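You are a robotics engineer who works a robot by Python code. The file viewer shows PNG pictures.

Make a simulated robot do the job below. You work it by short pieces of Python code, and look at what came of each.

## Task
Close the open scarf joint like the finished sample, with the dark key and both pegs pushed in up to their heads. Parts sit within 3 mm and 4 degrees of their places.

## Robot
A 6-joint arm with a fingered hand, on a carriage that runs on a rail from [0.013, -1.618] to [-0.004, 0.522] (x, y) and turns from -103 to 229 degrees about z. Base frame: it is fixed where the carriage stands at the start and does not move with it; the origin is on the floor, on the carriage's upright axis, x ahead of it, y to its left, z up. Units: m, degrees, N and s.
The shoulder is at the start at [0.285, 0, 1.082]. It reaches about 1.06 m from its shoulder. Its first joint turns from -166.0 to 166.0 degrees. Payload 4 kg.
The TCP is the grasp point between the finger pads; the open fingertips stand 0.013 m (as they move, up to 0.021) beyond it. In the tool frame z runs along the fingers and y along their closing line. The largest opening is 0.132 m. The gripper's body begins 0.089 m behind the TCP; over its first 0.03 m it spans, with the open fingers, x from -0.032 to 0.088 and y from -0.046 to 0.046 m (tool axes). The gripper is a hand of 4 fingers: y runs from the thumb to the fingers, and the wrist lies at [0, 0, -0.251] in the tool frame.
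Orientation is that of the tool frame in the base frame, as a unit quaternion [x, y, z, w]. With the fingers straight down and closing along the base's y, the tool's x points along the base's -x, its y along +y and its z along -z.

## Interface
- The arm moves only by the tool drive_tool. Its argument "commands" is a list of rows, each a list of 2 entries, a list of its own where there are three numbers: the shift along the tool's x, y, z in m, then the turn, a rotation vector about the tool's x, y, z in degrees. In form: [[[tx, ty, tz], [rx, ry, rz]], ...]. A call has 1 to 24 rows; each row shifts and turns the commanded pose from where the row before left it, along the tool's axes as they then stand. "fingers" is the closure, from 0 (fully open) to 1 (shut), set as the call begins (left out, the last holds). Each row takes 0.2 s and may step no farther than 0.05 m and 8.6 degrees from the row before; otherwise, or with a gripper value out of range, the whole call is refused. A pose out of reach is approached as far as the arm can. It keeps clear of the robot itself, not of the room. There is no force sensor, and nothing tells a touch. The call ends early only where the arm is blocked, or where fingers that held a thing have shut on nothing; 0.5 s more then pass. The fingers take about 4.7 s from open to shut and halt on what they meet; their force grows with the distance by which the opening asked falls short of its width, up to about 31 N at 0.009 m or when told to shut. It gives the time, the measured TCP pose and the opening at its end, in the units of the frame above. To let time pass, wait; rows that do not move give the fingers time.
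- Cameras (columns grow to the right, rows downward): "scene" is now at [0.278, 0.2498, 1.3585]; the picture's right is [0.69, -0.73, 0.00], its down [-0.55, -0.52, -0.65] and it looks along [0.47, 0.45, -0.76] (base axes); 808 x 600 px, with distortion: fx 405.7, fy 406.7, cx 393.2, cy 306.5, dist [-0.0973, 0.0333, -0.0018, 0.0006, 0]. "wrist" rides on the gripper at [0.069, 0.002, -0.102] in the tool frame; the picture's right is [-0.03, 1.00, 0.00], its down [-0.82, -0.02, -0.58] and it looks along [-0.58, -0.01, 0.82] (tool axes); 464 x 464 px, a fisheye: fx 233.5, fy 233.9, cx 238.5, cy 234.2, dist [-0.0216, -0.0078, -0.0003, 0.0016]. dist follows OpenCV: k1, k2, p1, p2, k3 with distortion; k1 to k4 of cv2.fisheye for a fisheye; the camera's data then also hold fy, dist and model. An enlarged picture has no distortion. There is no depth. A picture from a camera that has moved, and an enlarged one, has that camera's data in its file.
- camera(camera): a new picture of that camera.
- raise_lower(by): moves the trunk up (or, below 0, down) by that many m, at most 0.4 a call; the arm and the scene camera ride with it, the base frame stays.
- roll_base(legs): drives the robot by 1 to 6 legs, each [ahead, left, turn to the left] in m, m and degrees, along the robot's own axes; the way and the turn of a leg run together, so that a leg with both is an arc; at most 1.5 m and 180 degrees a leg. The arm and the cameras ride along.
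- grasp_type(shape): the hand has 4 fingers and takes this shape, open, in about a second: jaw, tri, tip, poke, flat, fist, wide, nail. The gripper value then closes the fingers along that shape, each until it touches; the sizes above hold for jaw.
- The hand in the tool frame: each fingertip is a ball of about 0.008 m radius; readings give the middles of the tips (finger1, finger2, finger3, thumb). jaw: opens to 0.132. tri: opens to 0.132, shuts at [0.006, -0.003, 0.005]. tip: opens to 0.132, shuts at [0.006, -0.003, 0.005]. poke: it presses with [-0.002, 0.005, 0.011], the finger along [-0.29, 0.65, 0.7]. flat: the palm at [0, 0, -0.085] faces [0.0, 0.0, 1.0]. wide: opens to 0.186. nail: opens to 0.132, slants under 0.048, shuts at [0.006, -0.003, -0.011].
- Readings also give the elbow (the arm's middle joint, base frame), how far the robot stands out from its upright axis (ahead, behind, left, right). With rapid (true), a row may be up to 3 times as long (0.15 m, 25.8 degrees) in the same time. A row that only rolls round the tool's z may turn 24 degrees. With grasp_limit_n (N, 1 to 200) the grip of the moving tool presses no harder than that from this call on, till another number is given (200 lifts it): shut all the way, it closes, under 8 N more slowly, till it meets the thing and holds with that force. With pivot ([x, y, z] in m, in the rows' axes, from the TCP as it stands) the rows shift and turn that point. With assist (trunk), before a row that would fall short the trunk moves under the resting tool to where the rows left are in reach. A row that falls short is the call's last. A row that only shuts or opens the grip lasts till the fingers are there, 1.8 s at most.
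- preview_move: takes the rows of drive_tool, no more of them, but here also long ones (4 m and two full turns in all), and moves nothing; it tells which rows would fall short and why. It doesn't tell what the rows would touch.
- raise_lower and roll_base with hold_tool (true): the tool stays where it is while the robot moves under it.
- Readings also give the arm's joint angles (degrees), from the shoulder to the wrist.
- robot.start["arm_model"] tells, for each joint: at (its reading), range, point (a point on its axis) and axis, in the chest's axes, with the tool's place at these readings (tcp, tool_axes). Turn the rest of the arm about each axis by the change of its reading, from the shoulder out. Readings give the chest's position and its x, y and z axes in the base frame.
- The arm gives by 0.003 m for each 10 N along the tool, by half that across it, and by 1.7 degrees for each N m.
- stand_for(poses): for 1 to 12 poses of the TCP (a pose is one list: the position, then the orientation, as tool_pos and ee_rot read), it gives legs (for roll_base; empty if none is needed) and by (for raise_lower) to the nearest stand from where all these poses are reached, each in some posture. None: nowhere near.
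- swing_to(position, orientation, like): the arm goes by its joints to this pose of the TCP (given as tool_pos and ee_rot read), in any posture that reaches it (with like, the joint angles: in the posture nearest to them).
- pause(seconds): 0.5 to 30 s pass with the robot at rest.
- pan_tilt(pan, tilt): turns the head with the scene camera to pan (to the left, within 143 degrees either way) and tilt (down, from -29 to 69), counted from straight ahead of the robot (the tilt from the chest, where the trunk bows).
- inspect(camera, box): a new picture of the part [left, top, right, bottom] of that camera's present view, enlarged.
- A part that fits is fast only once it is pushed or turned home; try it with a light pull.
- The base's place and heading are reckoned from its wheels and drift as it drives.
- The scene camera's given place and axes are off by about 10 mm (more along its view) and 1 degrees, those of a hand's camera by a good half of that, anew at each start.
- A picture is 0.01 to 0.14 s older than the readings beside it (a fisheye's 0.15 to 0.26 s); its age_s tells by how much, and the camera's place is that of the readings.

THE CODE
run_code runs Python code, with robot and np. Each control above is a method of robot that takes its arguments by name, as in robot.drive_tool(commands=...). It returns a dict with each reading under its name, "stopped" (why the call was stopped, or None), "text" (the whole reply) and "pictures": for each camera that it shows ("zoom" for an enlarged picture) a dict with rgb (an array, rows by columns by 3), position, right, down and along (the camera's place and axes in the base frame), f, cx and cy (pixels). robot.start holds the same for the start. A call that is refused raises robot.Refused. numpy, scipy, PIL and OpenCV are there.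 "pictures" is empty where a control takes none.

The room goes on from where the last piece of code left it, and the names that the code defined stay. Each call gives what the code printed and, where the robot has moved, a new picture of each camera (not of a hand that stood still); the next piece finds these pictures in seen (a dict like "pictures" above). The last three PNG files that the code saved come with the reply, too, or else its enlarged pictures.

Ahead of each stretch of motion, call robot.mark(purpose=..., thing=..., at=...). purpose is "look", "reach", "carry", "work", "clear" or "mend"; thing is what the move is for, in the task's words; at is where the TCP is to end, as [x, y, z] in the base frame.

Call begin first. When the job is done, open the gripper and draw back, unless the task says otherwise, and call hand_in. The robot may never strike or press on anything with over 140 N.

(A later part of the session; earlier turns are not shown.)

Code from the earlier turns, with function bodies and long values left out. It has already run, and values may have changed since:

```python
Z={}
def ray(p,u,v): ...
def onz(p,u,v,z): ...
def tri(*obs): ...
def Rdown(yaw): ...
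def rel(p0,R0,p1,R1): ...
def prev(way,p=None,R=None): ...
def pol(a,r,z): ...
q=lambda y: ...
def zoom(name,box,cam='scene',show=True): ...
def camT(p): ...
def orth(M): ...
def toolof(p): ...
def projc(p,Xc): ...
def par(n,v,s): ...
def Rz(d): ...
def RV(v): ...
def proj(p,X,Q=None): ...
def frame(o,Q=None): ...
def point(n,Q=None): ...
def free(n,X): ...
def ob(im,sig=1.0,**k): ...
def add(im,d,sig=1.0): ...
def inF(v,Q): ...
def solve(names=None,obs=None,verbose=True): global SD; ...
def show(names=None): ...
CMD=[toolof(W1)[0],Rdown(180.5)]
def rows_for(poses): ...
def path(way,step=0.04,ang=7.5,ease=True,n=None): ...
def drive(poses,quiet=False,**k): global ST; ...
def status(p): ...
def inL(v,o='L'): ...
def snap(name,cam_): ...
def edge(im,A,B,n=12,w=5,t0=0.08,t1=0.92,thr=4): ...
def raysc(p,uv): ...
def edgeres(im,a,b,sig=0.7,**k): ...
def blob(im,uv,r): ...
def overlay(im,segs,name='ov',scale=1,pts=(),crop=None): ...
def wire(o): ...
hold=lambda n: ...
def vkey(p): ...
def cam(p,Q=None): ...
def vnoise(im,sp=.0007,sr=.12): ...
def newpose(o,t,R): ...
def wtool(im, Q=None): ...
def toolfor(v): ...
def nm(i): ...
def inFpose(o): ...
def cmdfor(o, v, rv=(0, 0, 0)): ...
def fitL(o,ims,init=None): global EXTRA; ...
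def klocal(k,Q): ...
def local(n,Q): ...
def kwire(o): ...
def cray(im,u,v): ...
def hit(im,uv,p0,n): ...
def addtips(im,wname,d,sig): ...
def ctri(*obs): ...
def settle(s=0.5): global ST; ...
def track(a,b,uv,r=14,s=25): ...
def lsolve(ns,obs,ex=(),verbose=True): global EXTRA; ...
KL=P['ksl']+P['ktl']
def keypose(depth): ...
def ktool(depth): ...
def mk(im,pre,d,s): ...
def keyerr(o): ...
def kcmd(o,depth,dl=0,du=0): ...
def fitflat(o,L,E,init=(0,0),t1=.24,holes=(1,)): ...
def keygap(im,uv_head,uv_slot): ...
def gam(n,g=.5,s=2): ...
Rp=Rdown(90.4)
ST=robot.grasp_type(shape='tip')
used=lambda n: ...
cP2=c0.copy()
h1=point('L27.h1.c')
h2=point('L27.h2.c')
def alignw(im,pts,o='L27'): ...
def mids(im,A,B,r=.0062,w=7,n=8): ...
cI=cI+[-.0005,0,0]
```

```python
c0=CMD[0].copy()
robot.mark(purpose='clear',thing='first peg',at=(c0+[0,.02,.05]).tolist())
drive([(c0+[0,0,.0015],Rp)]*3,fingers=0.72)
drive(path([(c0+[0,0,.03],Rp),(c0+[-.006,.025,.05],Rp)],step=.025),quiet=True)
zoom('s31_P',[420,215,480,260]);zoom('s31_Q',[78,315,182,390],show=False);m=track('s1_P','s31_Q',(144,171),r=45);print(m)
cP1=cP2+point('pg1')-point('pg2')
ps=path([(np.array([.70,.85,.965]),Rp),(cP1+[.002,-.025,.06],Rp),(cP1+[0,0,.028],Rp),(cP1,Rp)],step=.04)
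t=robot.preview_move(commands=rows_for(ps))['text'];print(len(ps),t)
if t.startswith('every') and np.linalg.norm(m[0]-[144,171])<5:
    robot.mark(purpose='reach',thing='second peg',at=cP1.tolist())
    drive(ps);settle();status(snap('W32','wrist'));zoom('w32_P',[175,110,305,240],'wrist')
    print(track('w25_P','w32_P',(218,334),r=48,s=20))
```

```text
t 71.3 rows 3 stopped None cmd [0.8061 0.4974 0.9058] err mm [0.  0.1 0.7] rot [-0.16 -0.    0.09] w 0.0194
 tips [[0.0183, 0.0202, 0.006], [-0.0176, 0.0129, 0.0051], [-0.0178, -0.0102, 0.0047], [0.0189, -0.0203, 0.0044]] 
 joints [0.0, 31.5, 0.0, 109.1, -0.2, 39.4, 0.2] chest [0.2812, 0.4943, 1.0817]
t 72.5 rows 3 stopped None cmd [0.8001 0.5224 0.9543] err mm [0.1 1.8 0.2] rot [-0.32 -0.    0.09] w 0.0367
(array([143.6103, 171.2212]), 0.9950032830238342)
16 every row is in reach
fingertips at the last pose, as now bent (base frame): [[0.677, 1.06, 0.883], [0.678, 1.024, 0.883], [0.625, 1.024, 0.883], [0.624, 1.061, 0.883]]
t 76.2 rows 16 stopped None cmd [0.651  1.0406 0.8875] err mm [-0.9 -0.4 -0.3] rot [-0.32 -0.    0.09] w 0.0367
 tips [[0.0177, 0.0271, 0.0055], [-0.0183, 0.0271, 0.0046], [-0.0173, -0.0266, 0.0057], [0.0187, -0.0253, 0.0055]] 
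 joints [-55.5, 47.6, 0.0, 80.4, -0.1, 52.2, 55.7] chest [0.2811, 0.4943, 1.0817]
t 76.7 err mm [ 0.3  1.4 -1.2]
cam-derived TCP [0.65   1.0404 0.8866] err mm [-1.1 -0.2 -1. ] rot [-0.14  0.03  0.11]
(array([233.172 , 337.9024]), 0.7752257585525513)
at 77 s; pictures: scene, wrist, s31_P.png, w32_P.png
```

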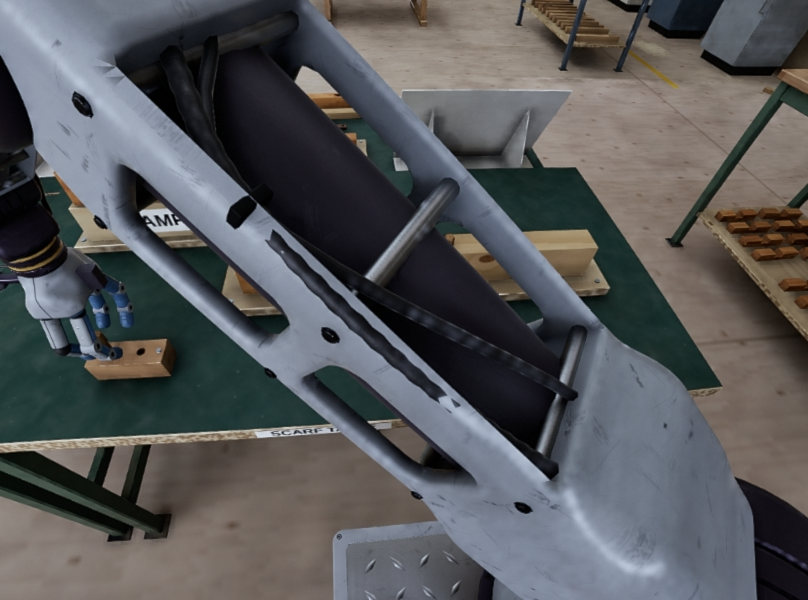

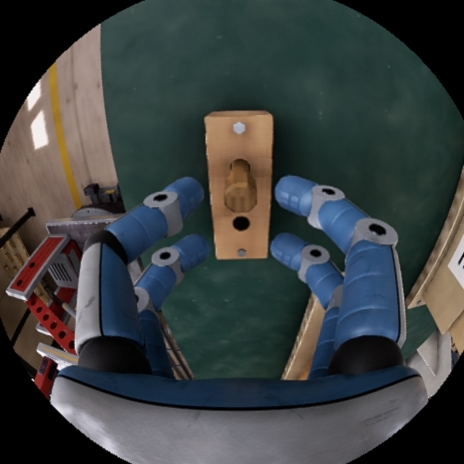

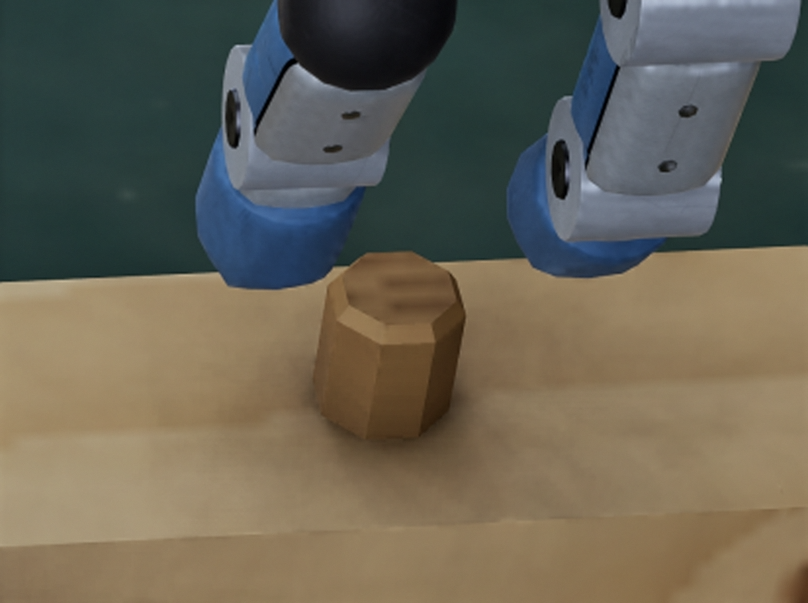

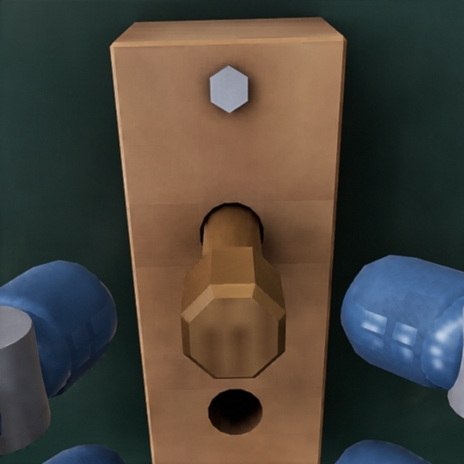

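```python
print('seated head bottom over beam top, mm',(hit('s31_P',(392,440),h2-[.0085,0,0],[1,0,0])-h2)*1e3,'top',(hit('s31_P',(398,288),h2,[1,0,0])-h2)*1e3)
drive(hold(1),fingers=1.0);settle()
zoom('w33_P',[175,110,305,240],'wrist');print(ST['fingertips'],ST['gripper_width'])
```

```text
seated head bottom over beam top, mm [-8.5    -0.5435 -0.5579] top [ 0.     -0.4194 17.653 ]
t 79.0 rows 1 stopped None cmd [0.651  1.0406 0.8875] err mm [ 0.2  1.3 -1.2] rot [-0.16 -0.    0.09] w 0.0071
 tips [[0.0183, 0.015, 0.0033], [-0.0179, 0.005, 0.0044], [-0.0184, -0.0032, 0.0035], [0.0186, -0.0107, 0.0042]] 
 joints [-55.5, 47.7, 0.0, 80.3, -0.1, 52.1, 55.6] chest [0.2812, 0.4943, 1.0817]
t 79.5 err mm [ 0.2  1.3 -1.2]
[[0.018, 0.016, 0.0037], [-0.0179, 0.005, 0.0044], [-0.0184, -0.0032, 0.0035], [0.0186, -0.0107, 0.0042]] 0.0071
at 80 s; pictures: scene, wrist, w33_P.png
```

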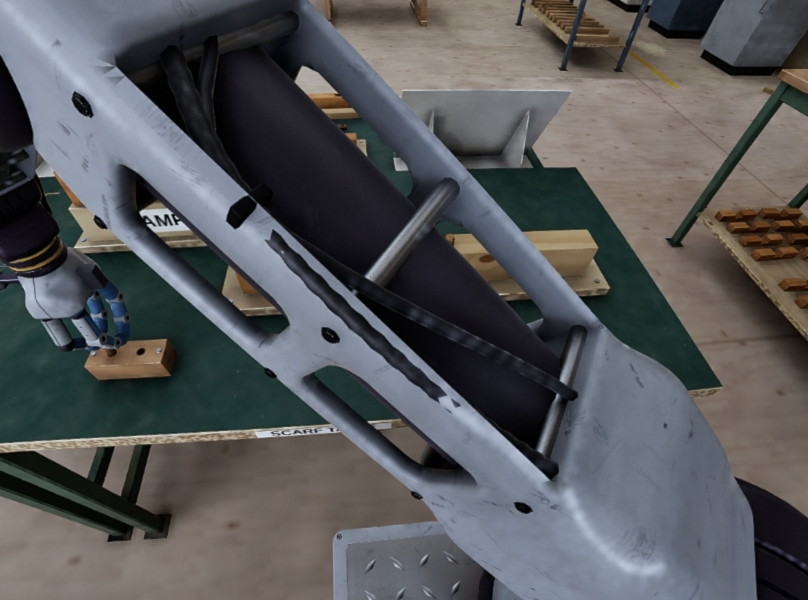

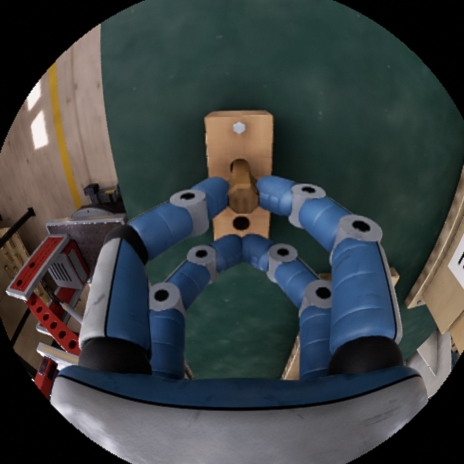

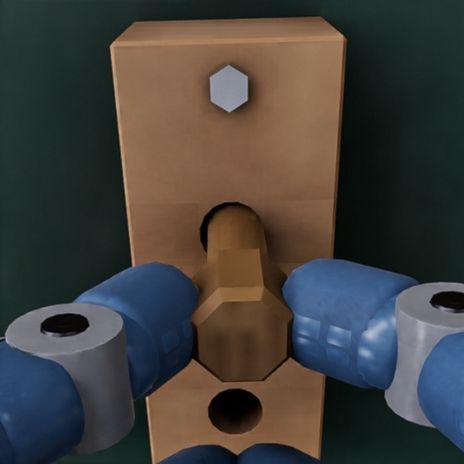

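```python
c0=CMD[0].copy();cH=cI+(h1-h2)+[-.0013,.0003,0]
robot.mark(purpose='carry',thing='second peg',at=(cH-[0,0,.081]).tolist())
lift=[(c0+[-.0004,0,z],Rp) for z in(.007,.02,.036,.055)]
CMD[0]=lift[-1][0]
ps=lift+path([(c0+[.008,-.03,.092],Rp),(np.array([.72,.85,1.012]),Rp),(cH+[-.008,.03,.015],Rp),(cH,Rp)],step=.042)
CMD[0]=c0
t=robot.preview_move(commands=rows_for(ps))['text'];print(len(ps),t,cH)
if t.startswith('every'):
    drive(ps);settle();status(snap('W34','wrist'))
    zoom('w34_P',[175,110,305,240],'wrist');zoom('s34_P',[320,168,440,268])
```

```text
16 every row is in reach
fingertips at the last pose, as now bent (base frame): [[0.819, 0.641, 0.984], [0.809, 0.605, 0.983], [0.8, 0.605, 0.984], [0.792, 0.642, 0.984]] [0.804  0.6219 0.9878]
t 83.2 rows 16 stopped None cmd [0.804  0.6219 0.9878] err mm [-2.3  0.6 -0.4] rot [-0.08  0.08  0.09] w 0.0071
 tips [[0.0183, 0.0152, 0.0041], [-0.0179, 0.005, 0.0044], [-0.0184, -0.0032, 0.0035], [0.0186, -0.0107, 0.0042]] 
 joints [-13.4, 26.1, 0.0, 103.2, 0.0, 50.8, 13.4] chest [0.2812, 0.4944, 1.0817]
t 83.7 err mm [-2.3  0.3 -0.4]
cam-derived TCP [0.803  0.6218 0.9864] err mm [-0.9 -0.1 -1.4] rot [-0.14  0.09 -0.01]
at 84 s; pictures: scene, wrist, w34_P.png, s34_P.png
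```

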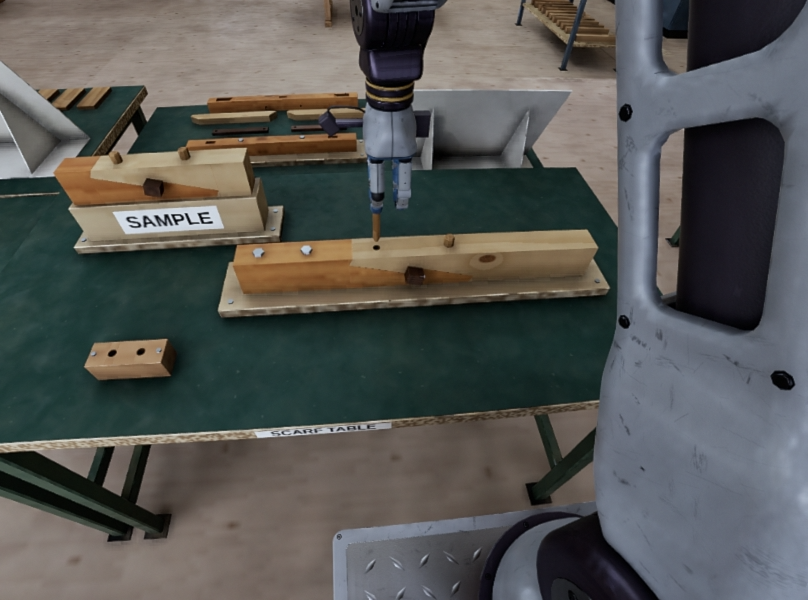

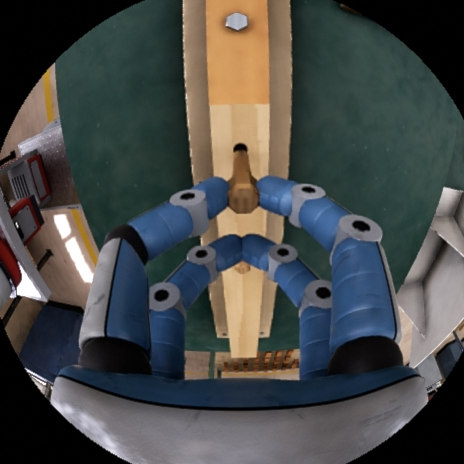

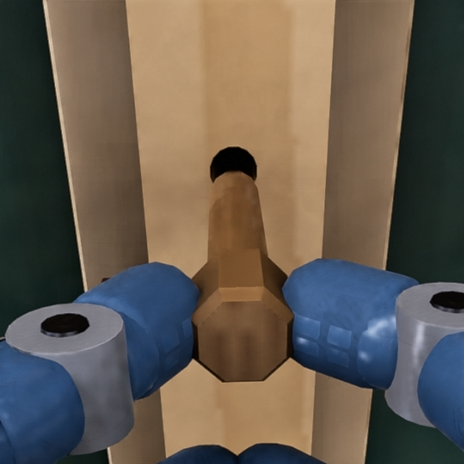

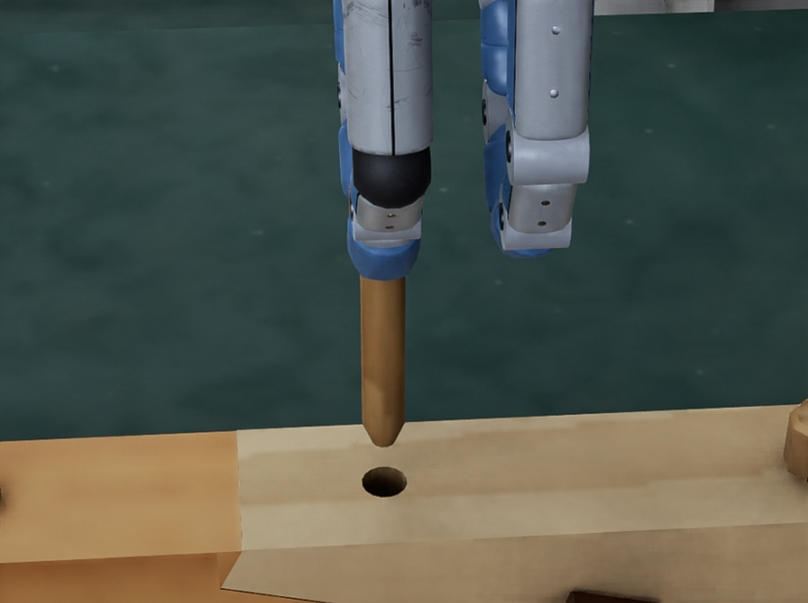

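```python
ns=vnoise('W34')
ex=[edgeres('w34_P','L27.tb.n','L27.bt.n',t0=.01,t1=.13,n=6,w=5,thr=2),edgeres('w34_P','L27.tb.f','L27.bt.f',t0=.01,t1=.13,n=6,w=5,thr=2)]
lsolve(ns,[('w34_P','L27.h1.c',np.array([233.5,170.]),.8),('W34','B2',np.array([236.,20.]),1.)],ex)
print('scene hole res',proj(Z['s34_P'],h1)-blob('s34_P',(384,481),30))
fits={}
for im,z0,z1 in(('s34_P',.028,.07),('w34_P',.03,.062)):
    s,m=mids(im,h1+[0,0,z0],h1+[0,0,z1]);m=m-[h1[2],0,0];print(im,s);print((m*1e3).round(2).T);g=abs(m[:,2]-.012)<.0005;fits[im]=(s,np.polyfit(m[g,0],m[g,1],1));print(fits[im][1])
t,R=wtool('W34');print('top',(hit('w34_P',(243,341),t+[0,0,.003],[0,0,1])-h1)*1e3,'tip',(hit('s34_P',(384,440),h1,[1,0,0])-h1)*1e3)
```

```text
w34_P rms 0.38 mean [-0.4  0. ] []
W34 rms 0.90 mean [0.6 0.6] []
scene hole res [[ 0.1633 -0.7628]]
s34_P [ 0.0562  0.9984 -0.    ]
[[28.   34.   40.   46.   52.   58.   64.   70.  ]
 [ 0.12  0.11  0.08  0.05  0.02 -0.03 -0.07 -0.09]
 [11.86 11.9  11.85 11.85 11.91 11.9  11.93 11.93]]
[-0.0054  0.0003]
w34_P [ 0.9994  0.0337 -0.    ]
[[30.2  34.64 39.21 43.78 48.35 52.92 57.49 62.07]
 [ 0.29 -0.07 -0.06 -0.04 -0.02  0.    0.01  0.05]
 [11.18 11.94 11.95 11.98 11.96 11.96 11.94 11.92]]
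[ 0.0043 -0.0002]
top [ 0.4061 -0.996  98.7275] tip [ 0.     -0.1236 15.3559]
at 84 s; pictures: none, as the robot has not moved
```

```python
cJ=CMD[0].copy()+[-.0004,0,0]
robot.mark(purpose='work',thing='second peg',at=(cJ-[0,0,.081]).tolist())
drive([(cJ-[0,0,d],Rp) for d in(.005,.012,.019,.026,.034,.042,.050,.058,.066,.073,.078,.081,.083)]);settle();status(snap('W35','wrist'))
zoom('w35_P',[175,110,305,240],'wrist');zoom('s35_P',[346,218,406,263])
print(track('w34_P','w35_P',(243,335),r=40,s=15))
```

```text
t 86.5 rows 13 stopped None cmd [0.8036 0.6219 0.9048] err mm [-1.1  1.6 -0.7] rot [-0.16 -0.    0.09] w 0.0072
 tips [[0.0177, 0.0156, 0.0046], [-0.0179, 0.005, 0.0044], [-0.0184, -0.0032, 0.0035], [0.0186, -0.0107, 0.0042]] 
 joints [-13.5, 32.9, 0.0, 106.7, -0.2, 40.5, 13.7] chest [0.2811, 0.4943, 1.0817]
t 87.0 err mm [-1.   1.7 -0.7]
cam-derived TCP [0.8026 0.6234 0.9048] err mm [-1.   1.4 -0. ] rot [-0.12  0.17  0.15]
(array([243.5498, 335.1669]), 0.4905485212802887)
at 87 s; pictures: scene, wrist, w35_P.png, s35_P.png
```

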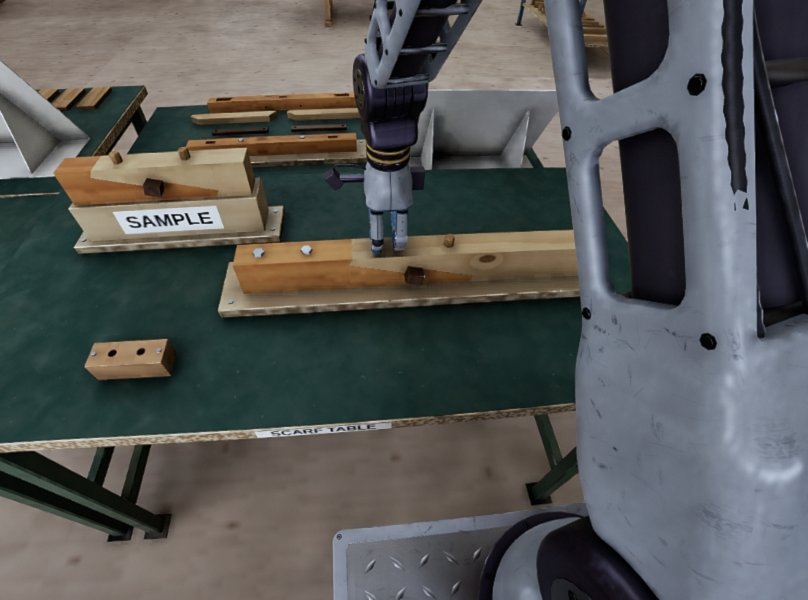

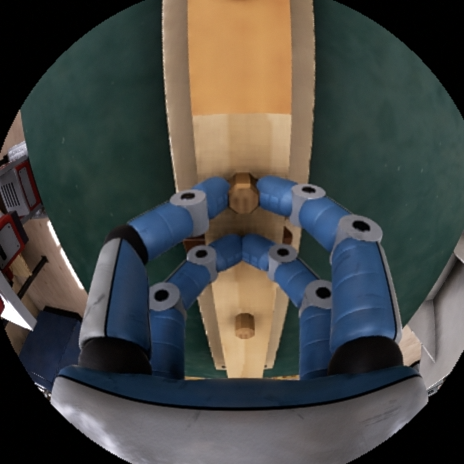

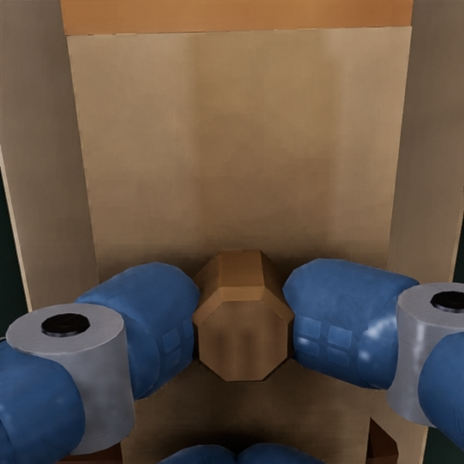

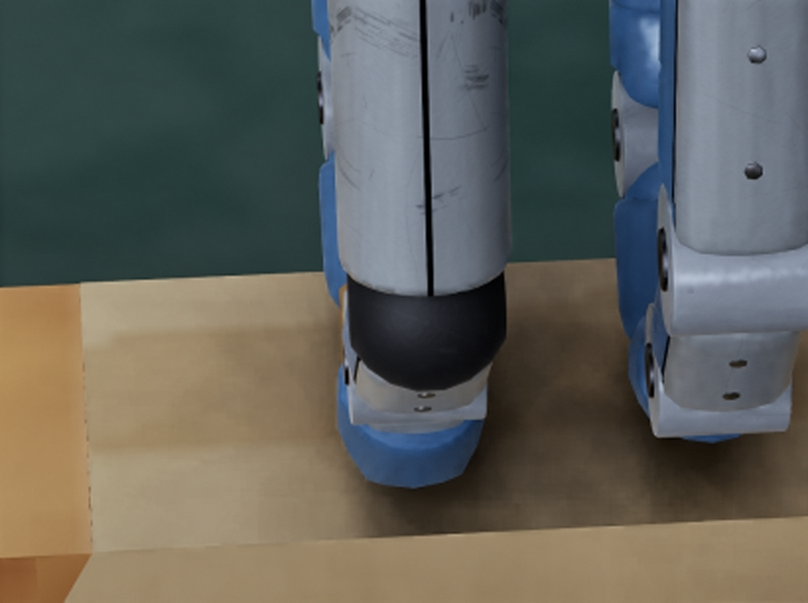

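```python
drive([(cJ-[0,0,.085],Rp)]);settle();status(snap('W36','wrist'))
zoom('w36_P',[175,110,305,240],'wrist',show=False);zoom('s36_P',[346,218,406,263])
print(track('w35_P','w36_P',(243,335),r=40,s=15),'finger',track('s35_P','s36_P',(412,460),r=50,s=25))
```

```text
t 87.5 rows 1 stopped None cmd [0.8036 0.6219 0.9028] err mm [-1.   1.7  0.9] rot [-0.16 -0.    0.09] w 0.0072
 tips [[0.0177, 0.0156, 0.0046], [-0.0179, 0.005, 0.0044], [-0.0184, -0.0032, 0.0035], [0.0186, -0.0107, 0.0042]] 
 joints [-13.4, 32.9, 0.0, 106.8, -0.2, 40.3, 13.6] chest [0.2811, 0.4943, 1.0817]
t 88.0 err mm [-1.   1.7  0.9]
cam-derived TCP [0.8026 0.6234 0.9044] err mm [-0.9  1.4  1.6] rot [-0.05  0.14  0.16]
(array([242.9282, 335.6267]), 0.9838360548019409) finger (array([411.7835, 462.2818]), 0.9885681867599487)
at 88 s; pictures: scene, wrist, s36_P.png
```

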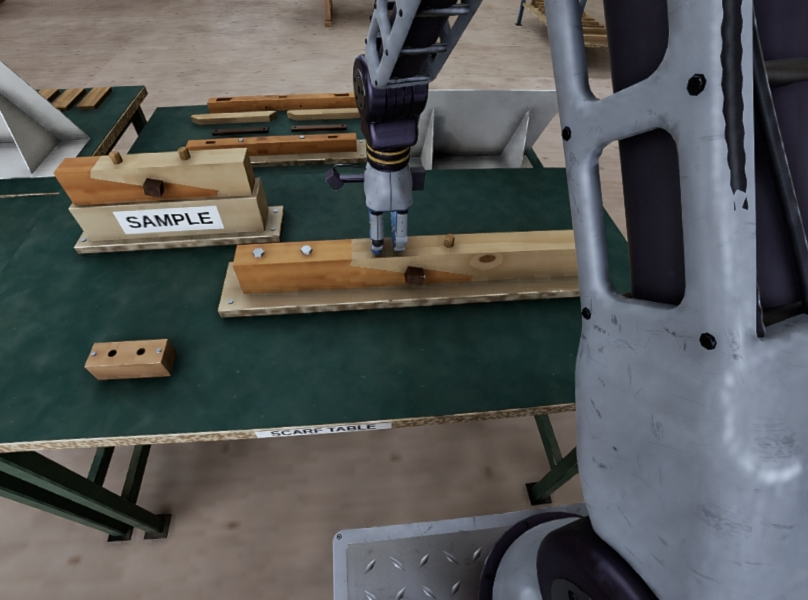

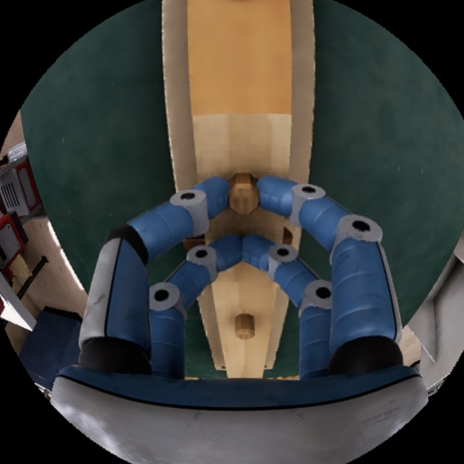

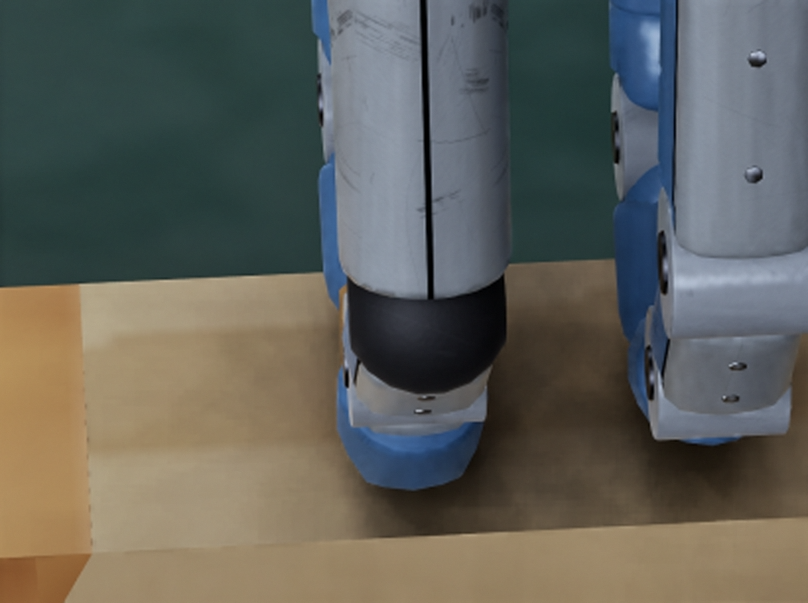

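```python
c0=CMD[0].copy();e=c0+[-.03,-.06,.15]
robot.mark(purpose='clear',thing='second peg',at=e.tolist())
drive([(c0+[0,0,.0015],Rp)]*3,fingers=0.3,quiet=True)
drive(path([(c0+[0,0,.045],Rp),(e,Rp)],step=.03),fingers=0.0);settle(2.0)
zoom('s37_L',[340,205,500,325]);zoom('s37_E',[495,195,635,300],show=False);zoom('s37_P',[346,218,406,263]);zoom('s37_K',[390,255,450,300]);zoom('s37_Q',[420,215,480,260],show=False)
print('first peg',track('s31_P','s37_Q',(392,370),r=50),'key',track('s27_L','s37_L',(374,357),r=45),'end',track('s27_E','s37_E',(590,305),r=25))
```

```text
t 89.1 rows 3 stopped None cmd [0.8036 0.6219 0.9043] err mm [-1.1  1.7 -0.7] rot [-0.16 -0.    0.09] w 0.0239
t 91.2 rows 7 stopped None cmd [0.7736 0.5619 1.0528] err mm [-3.  -0.3 -1.5] rot [-0.16 -0.    0.09] w 0.1314
 tips [[0.0181, 0.0743, 0.0045], [-0.0179, 0.0749, 0.0048], [-0.0186, -0.0738, 0.0046], [0.0192, -0.0744, 0.0049]] 
 joints [-7.3, 16.6, 0.0, 106.9, -0.1, 56.5, 7.4] chest [0.2811, 0.4944, 1.0816]
t 93.2 err mm [-3.3 -0.  -1.5]
first peg (array([392.2096, 370.1837]), 0.9911155700683594) key (array([374.0046, 356.9319]), 0.986549973487854) end (array([590.0635, 304.8553]), 0.9986103773117065)
at 93 s; pictures: scene, wrist, s37_L.png, s37_P.png, s37_K.png
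```

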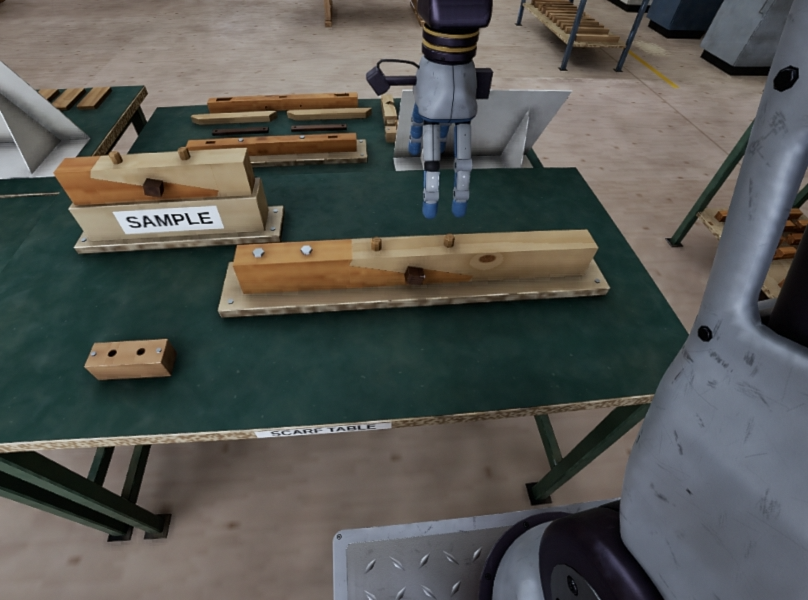

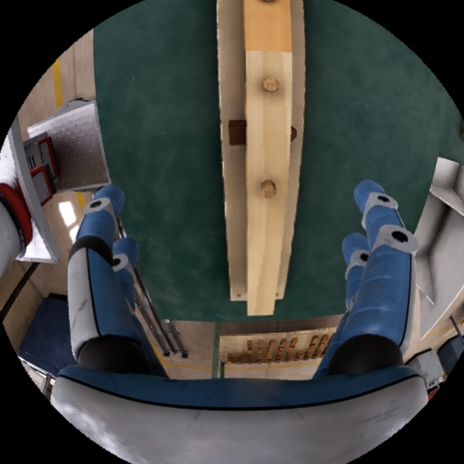

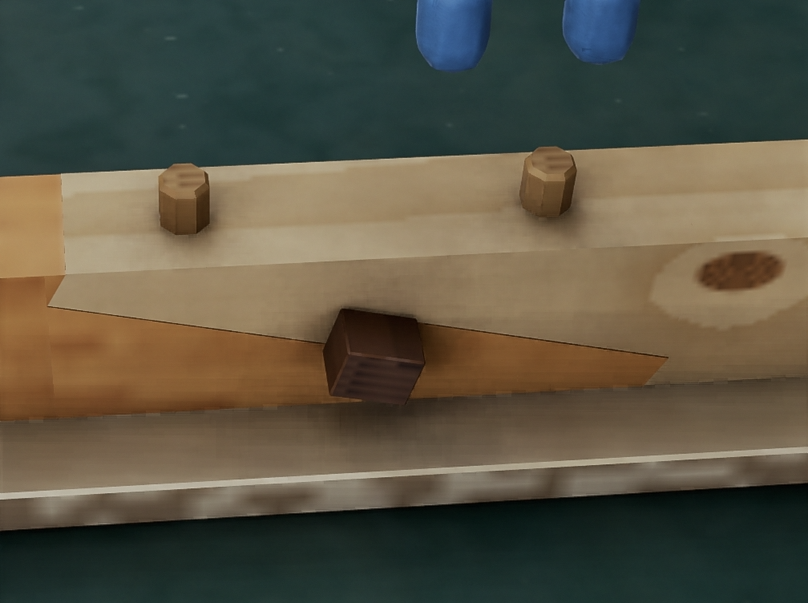

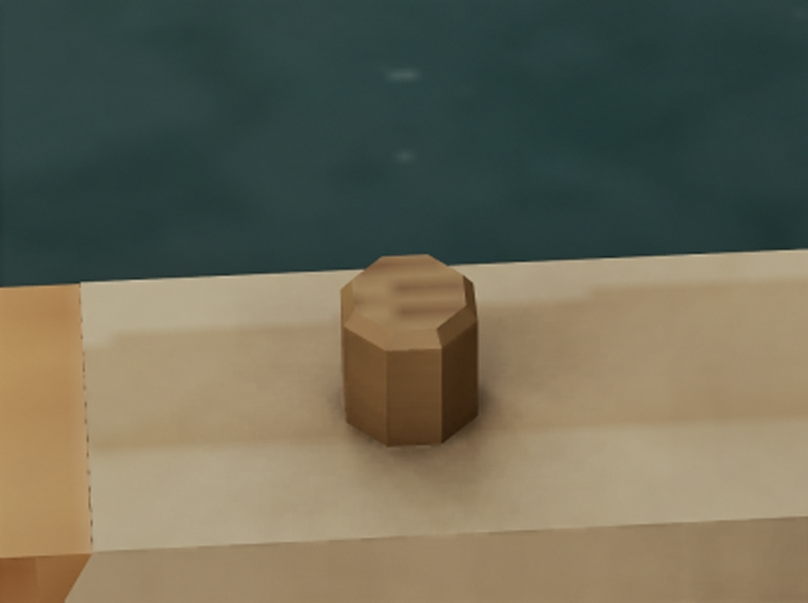

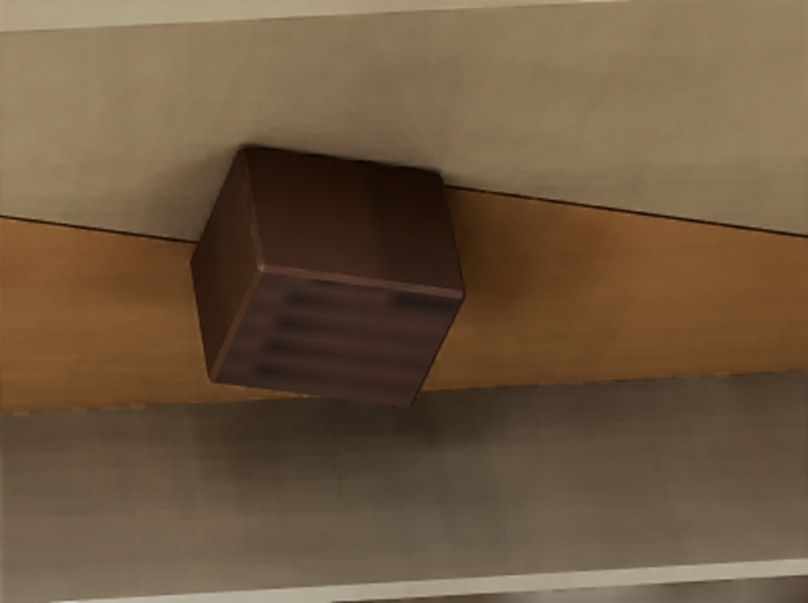

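```python
print('peg 2 head bottom / top mm',(hit('s37_P',(414,445),h1-[.0085,0,0],[1,0,0])-h1)*1e3,(hit('s37_P',(409,291),h1,[1,0,0])-h1)*1e3)
nk=newpose('K5',*keypose(KL))
lsolve(nk,mk('s37_K','K5.',{'blt':(261,267),'brt':(465,293),'flt':(242,145),'frt':(442,172),'blb':(209,381),'brb':(412,406),'flb':(190,261)},1.5));keyerr('K5')
zoom('w37',[205,40,325,210],'wrist');
```

```text
peg 2 head bottom / top mm [-8.5     0.1743 -0.4178] [ 0.      0.1278 17.6895]
s37_K rms 1.02 mean [-0. -0.] []
K5 tip (depth,left,up) mm [67.81 -0.52 -1.38] shoulder [67.81 -0.67 -1.67] rot [-0.27 -0.25  0.13]
at 93 s; pictures: w37.png
```

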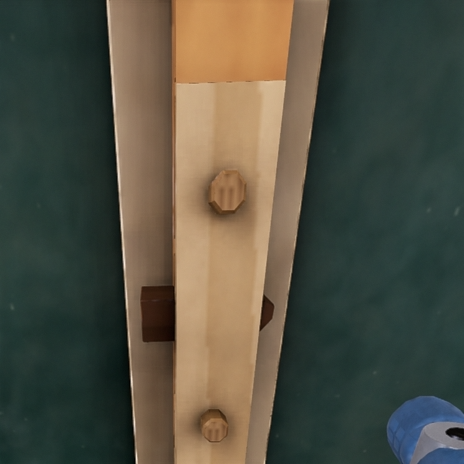

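Request:
hand_in()

```text
Handed in.
```

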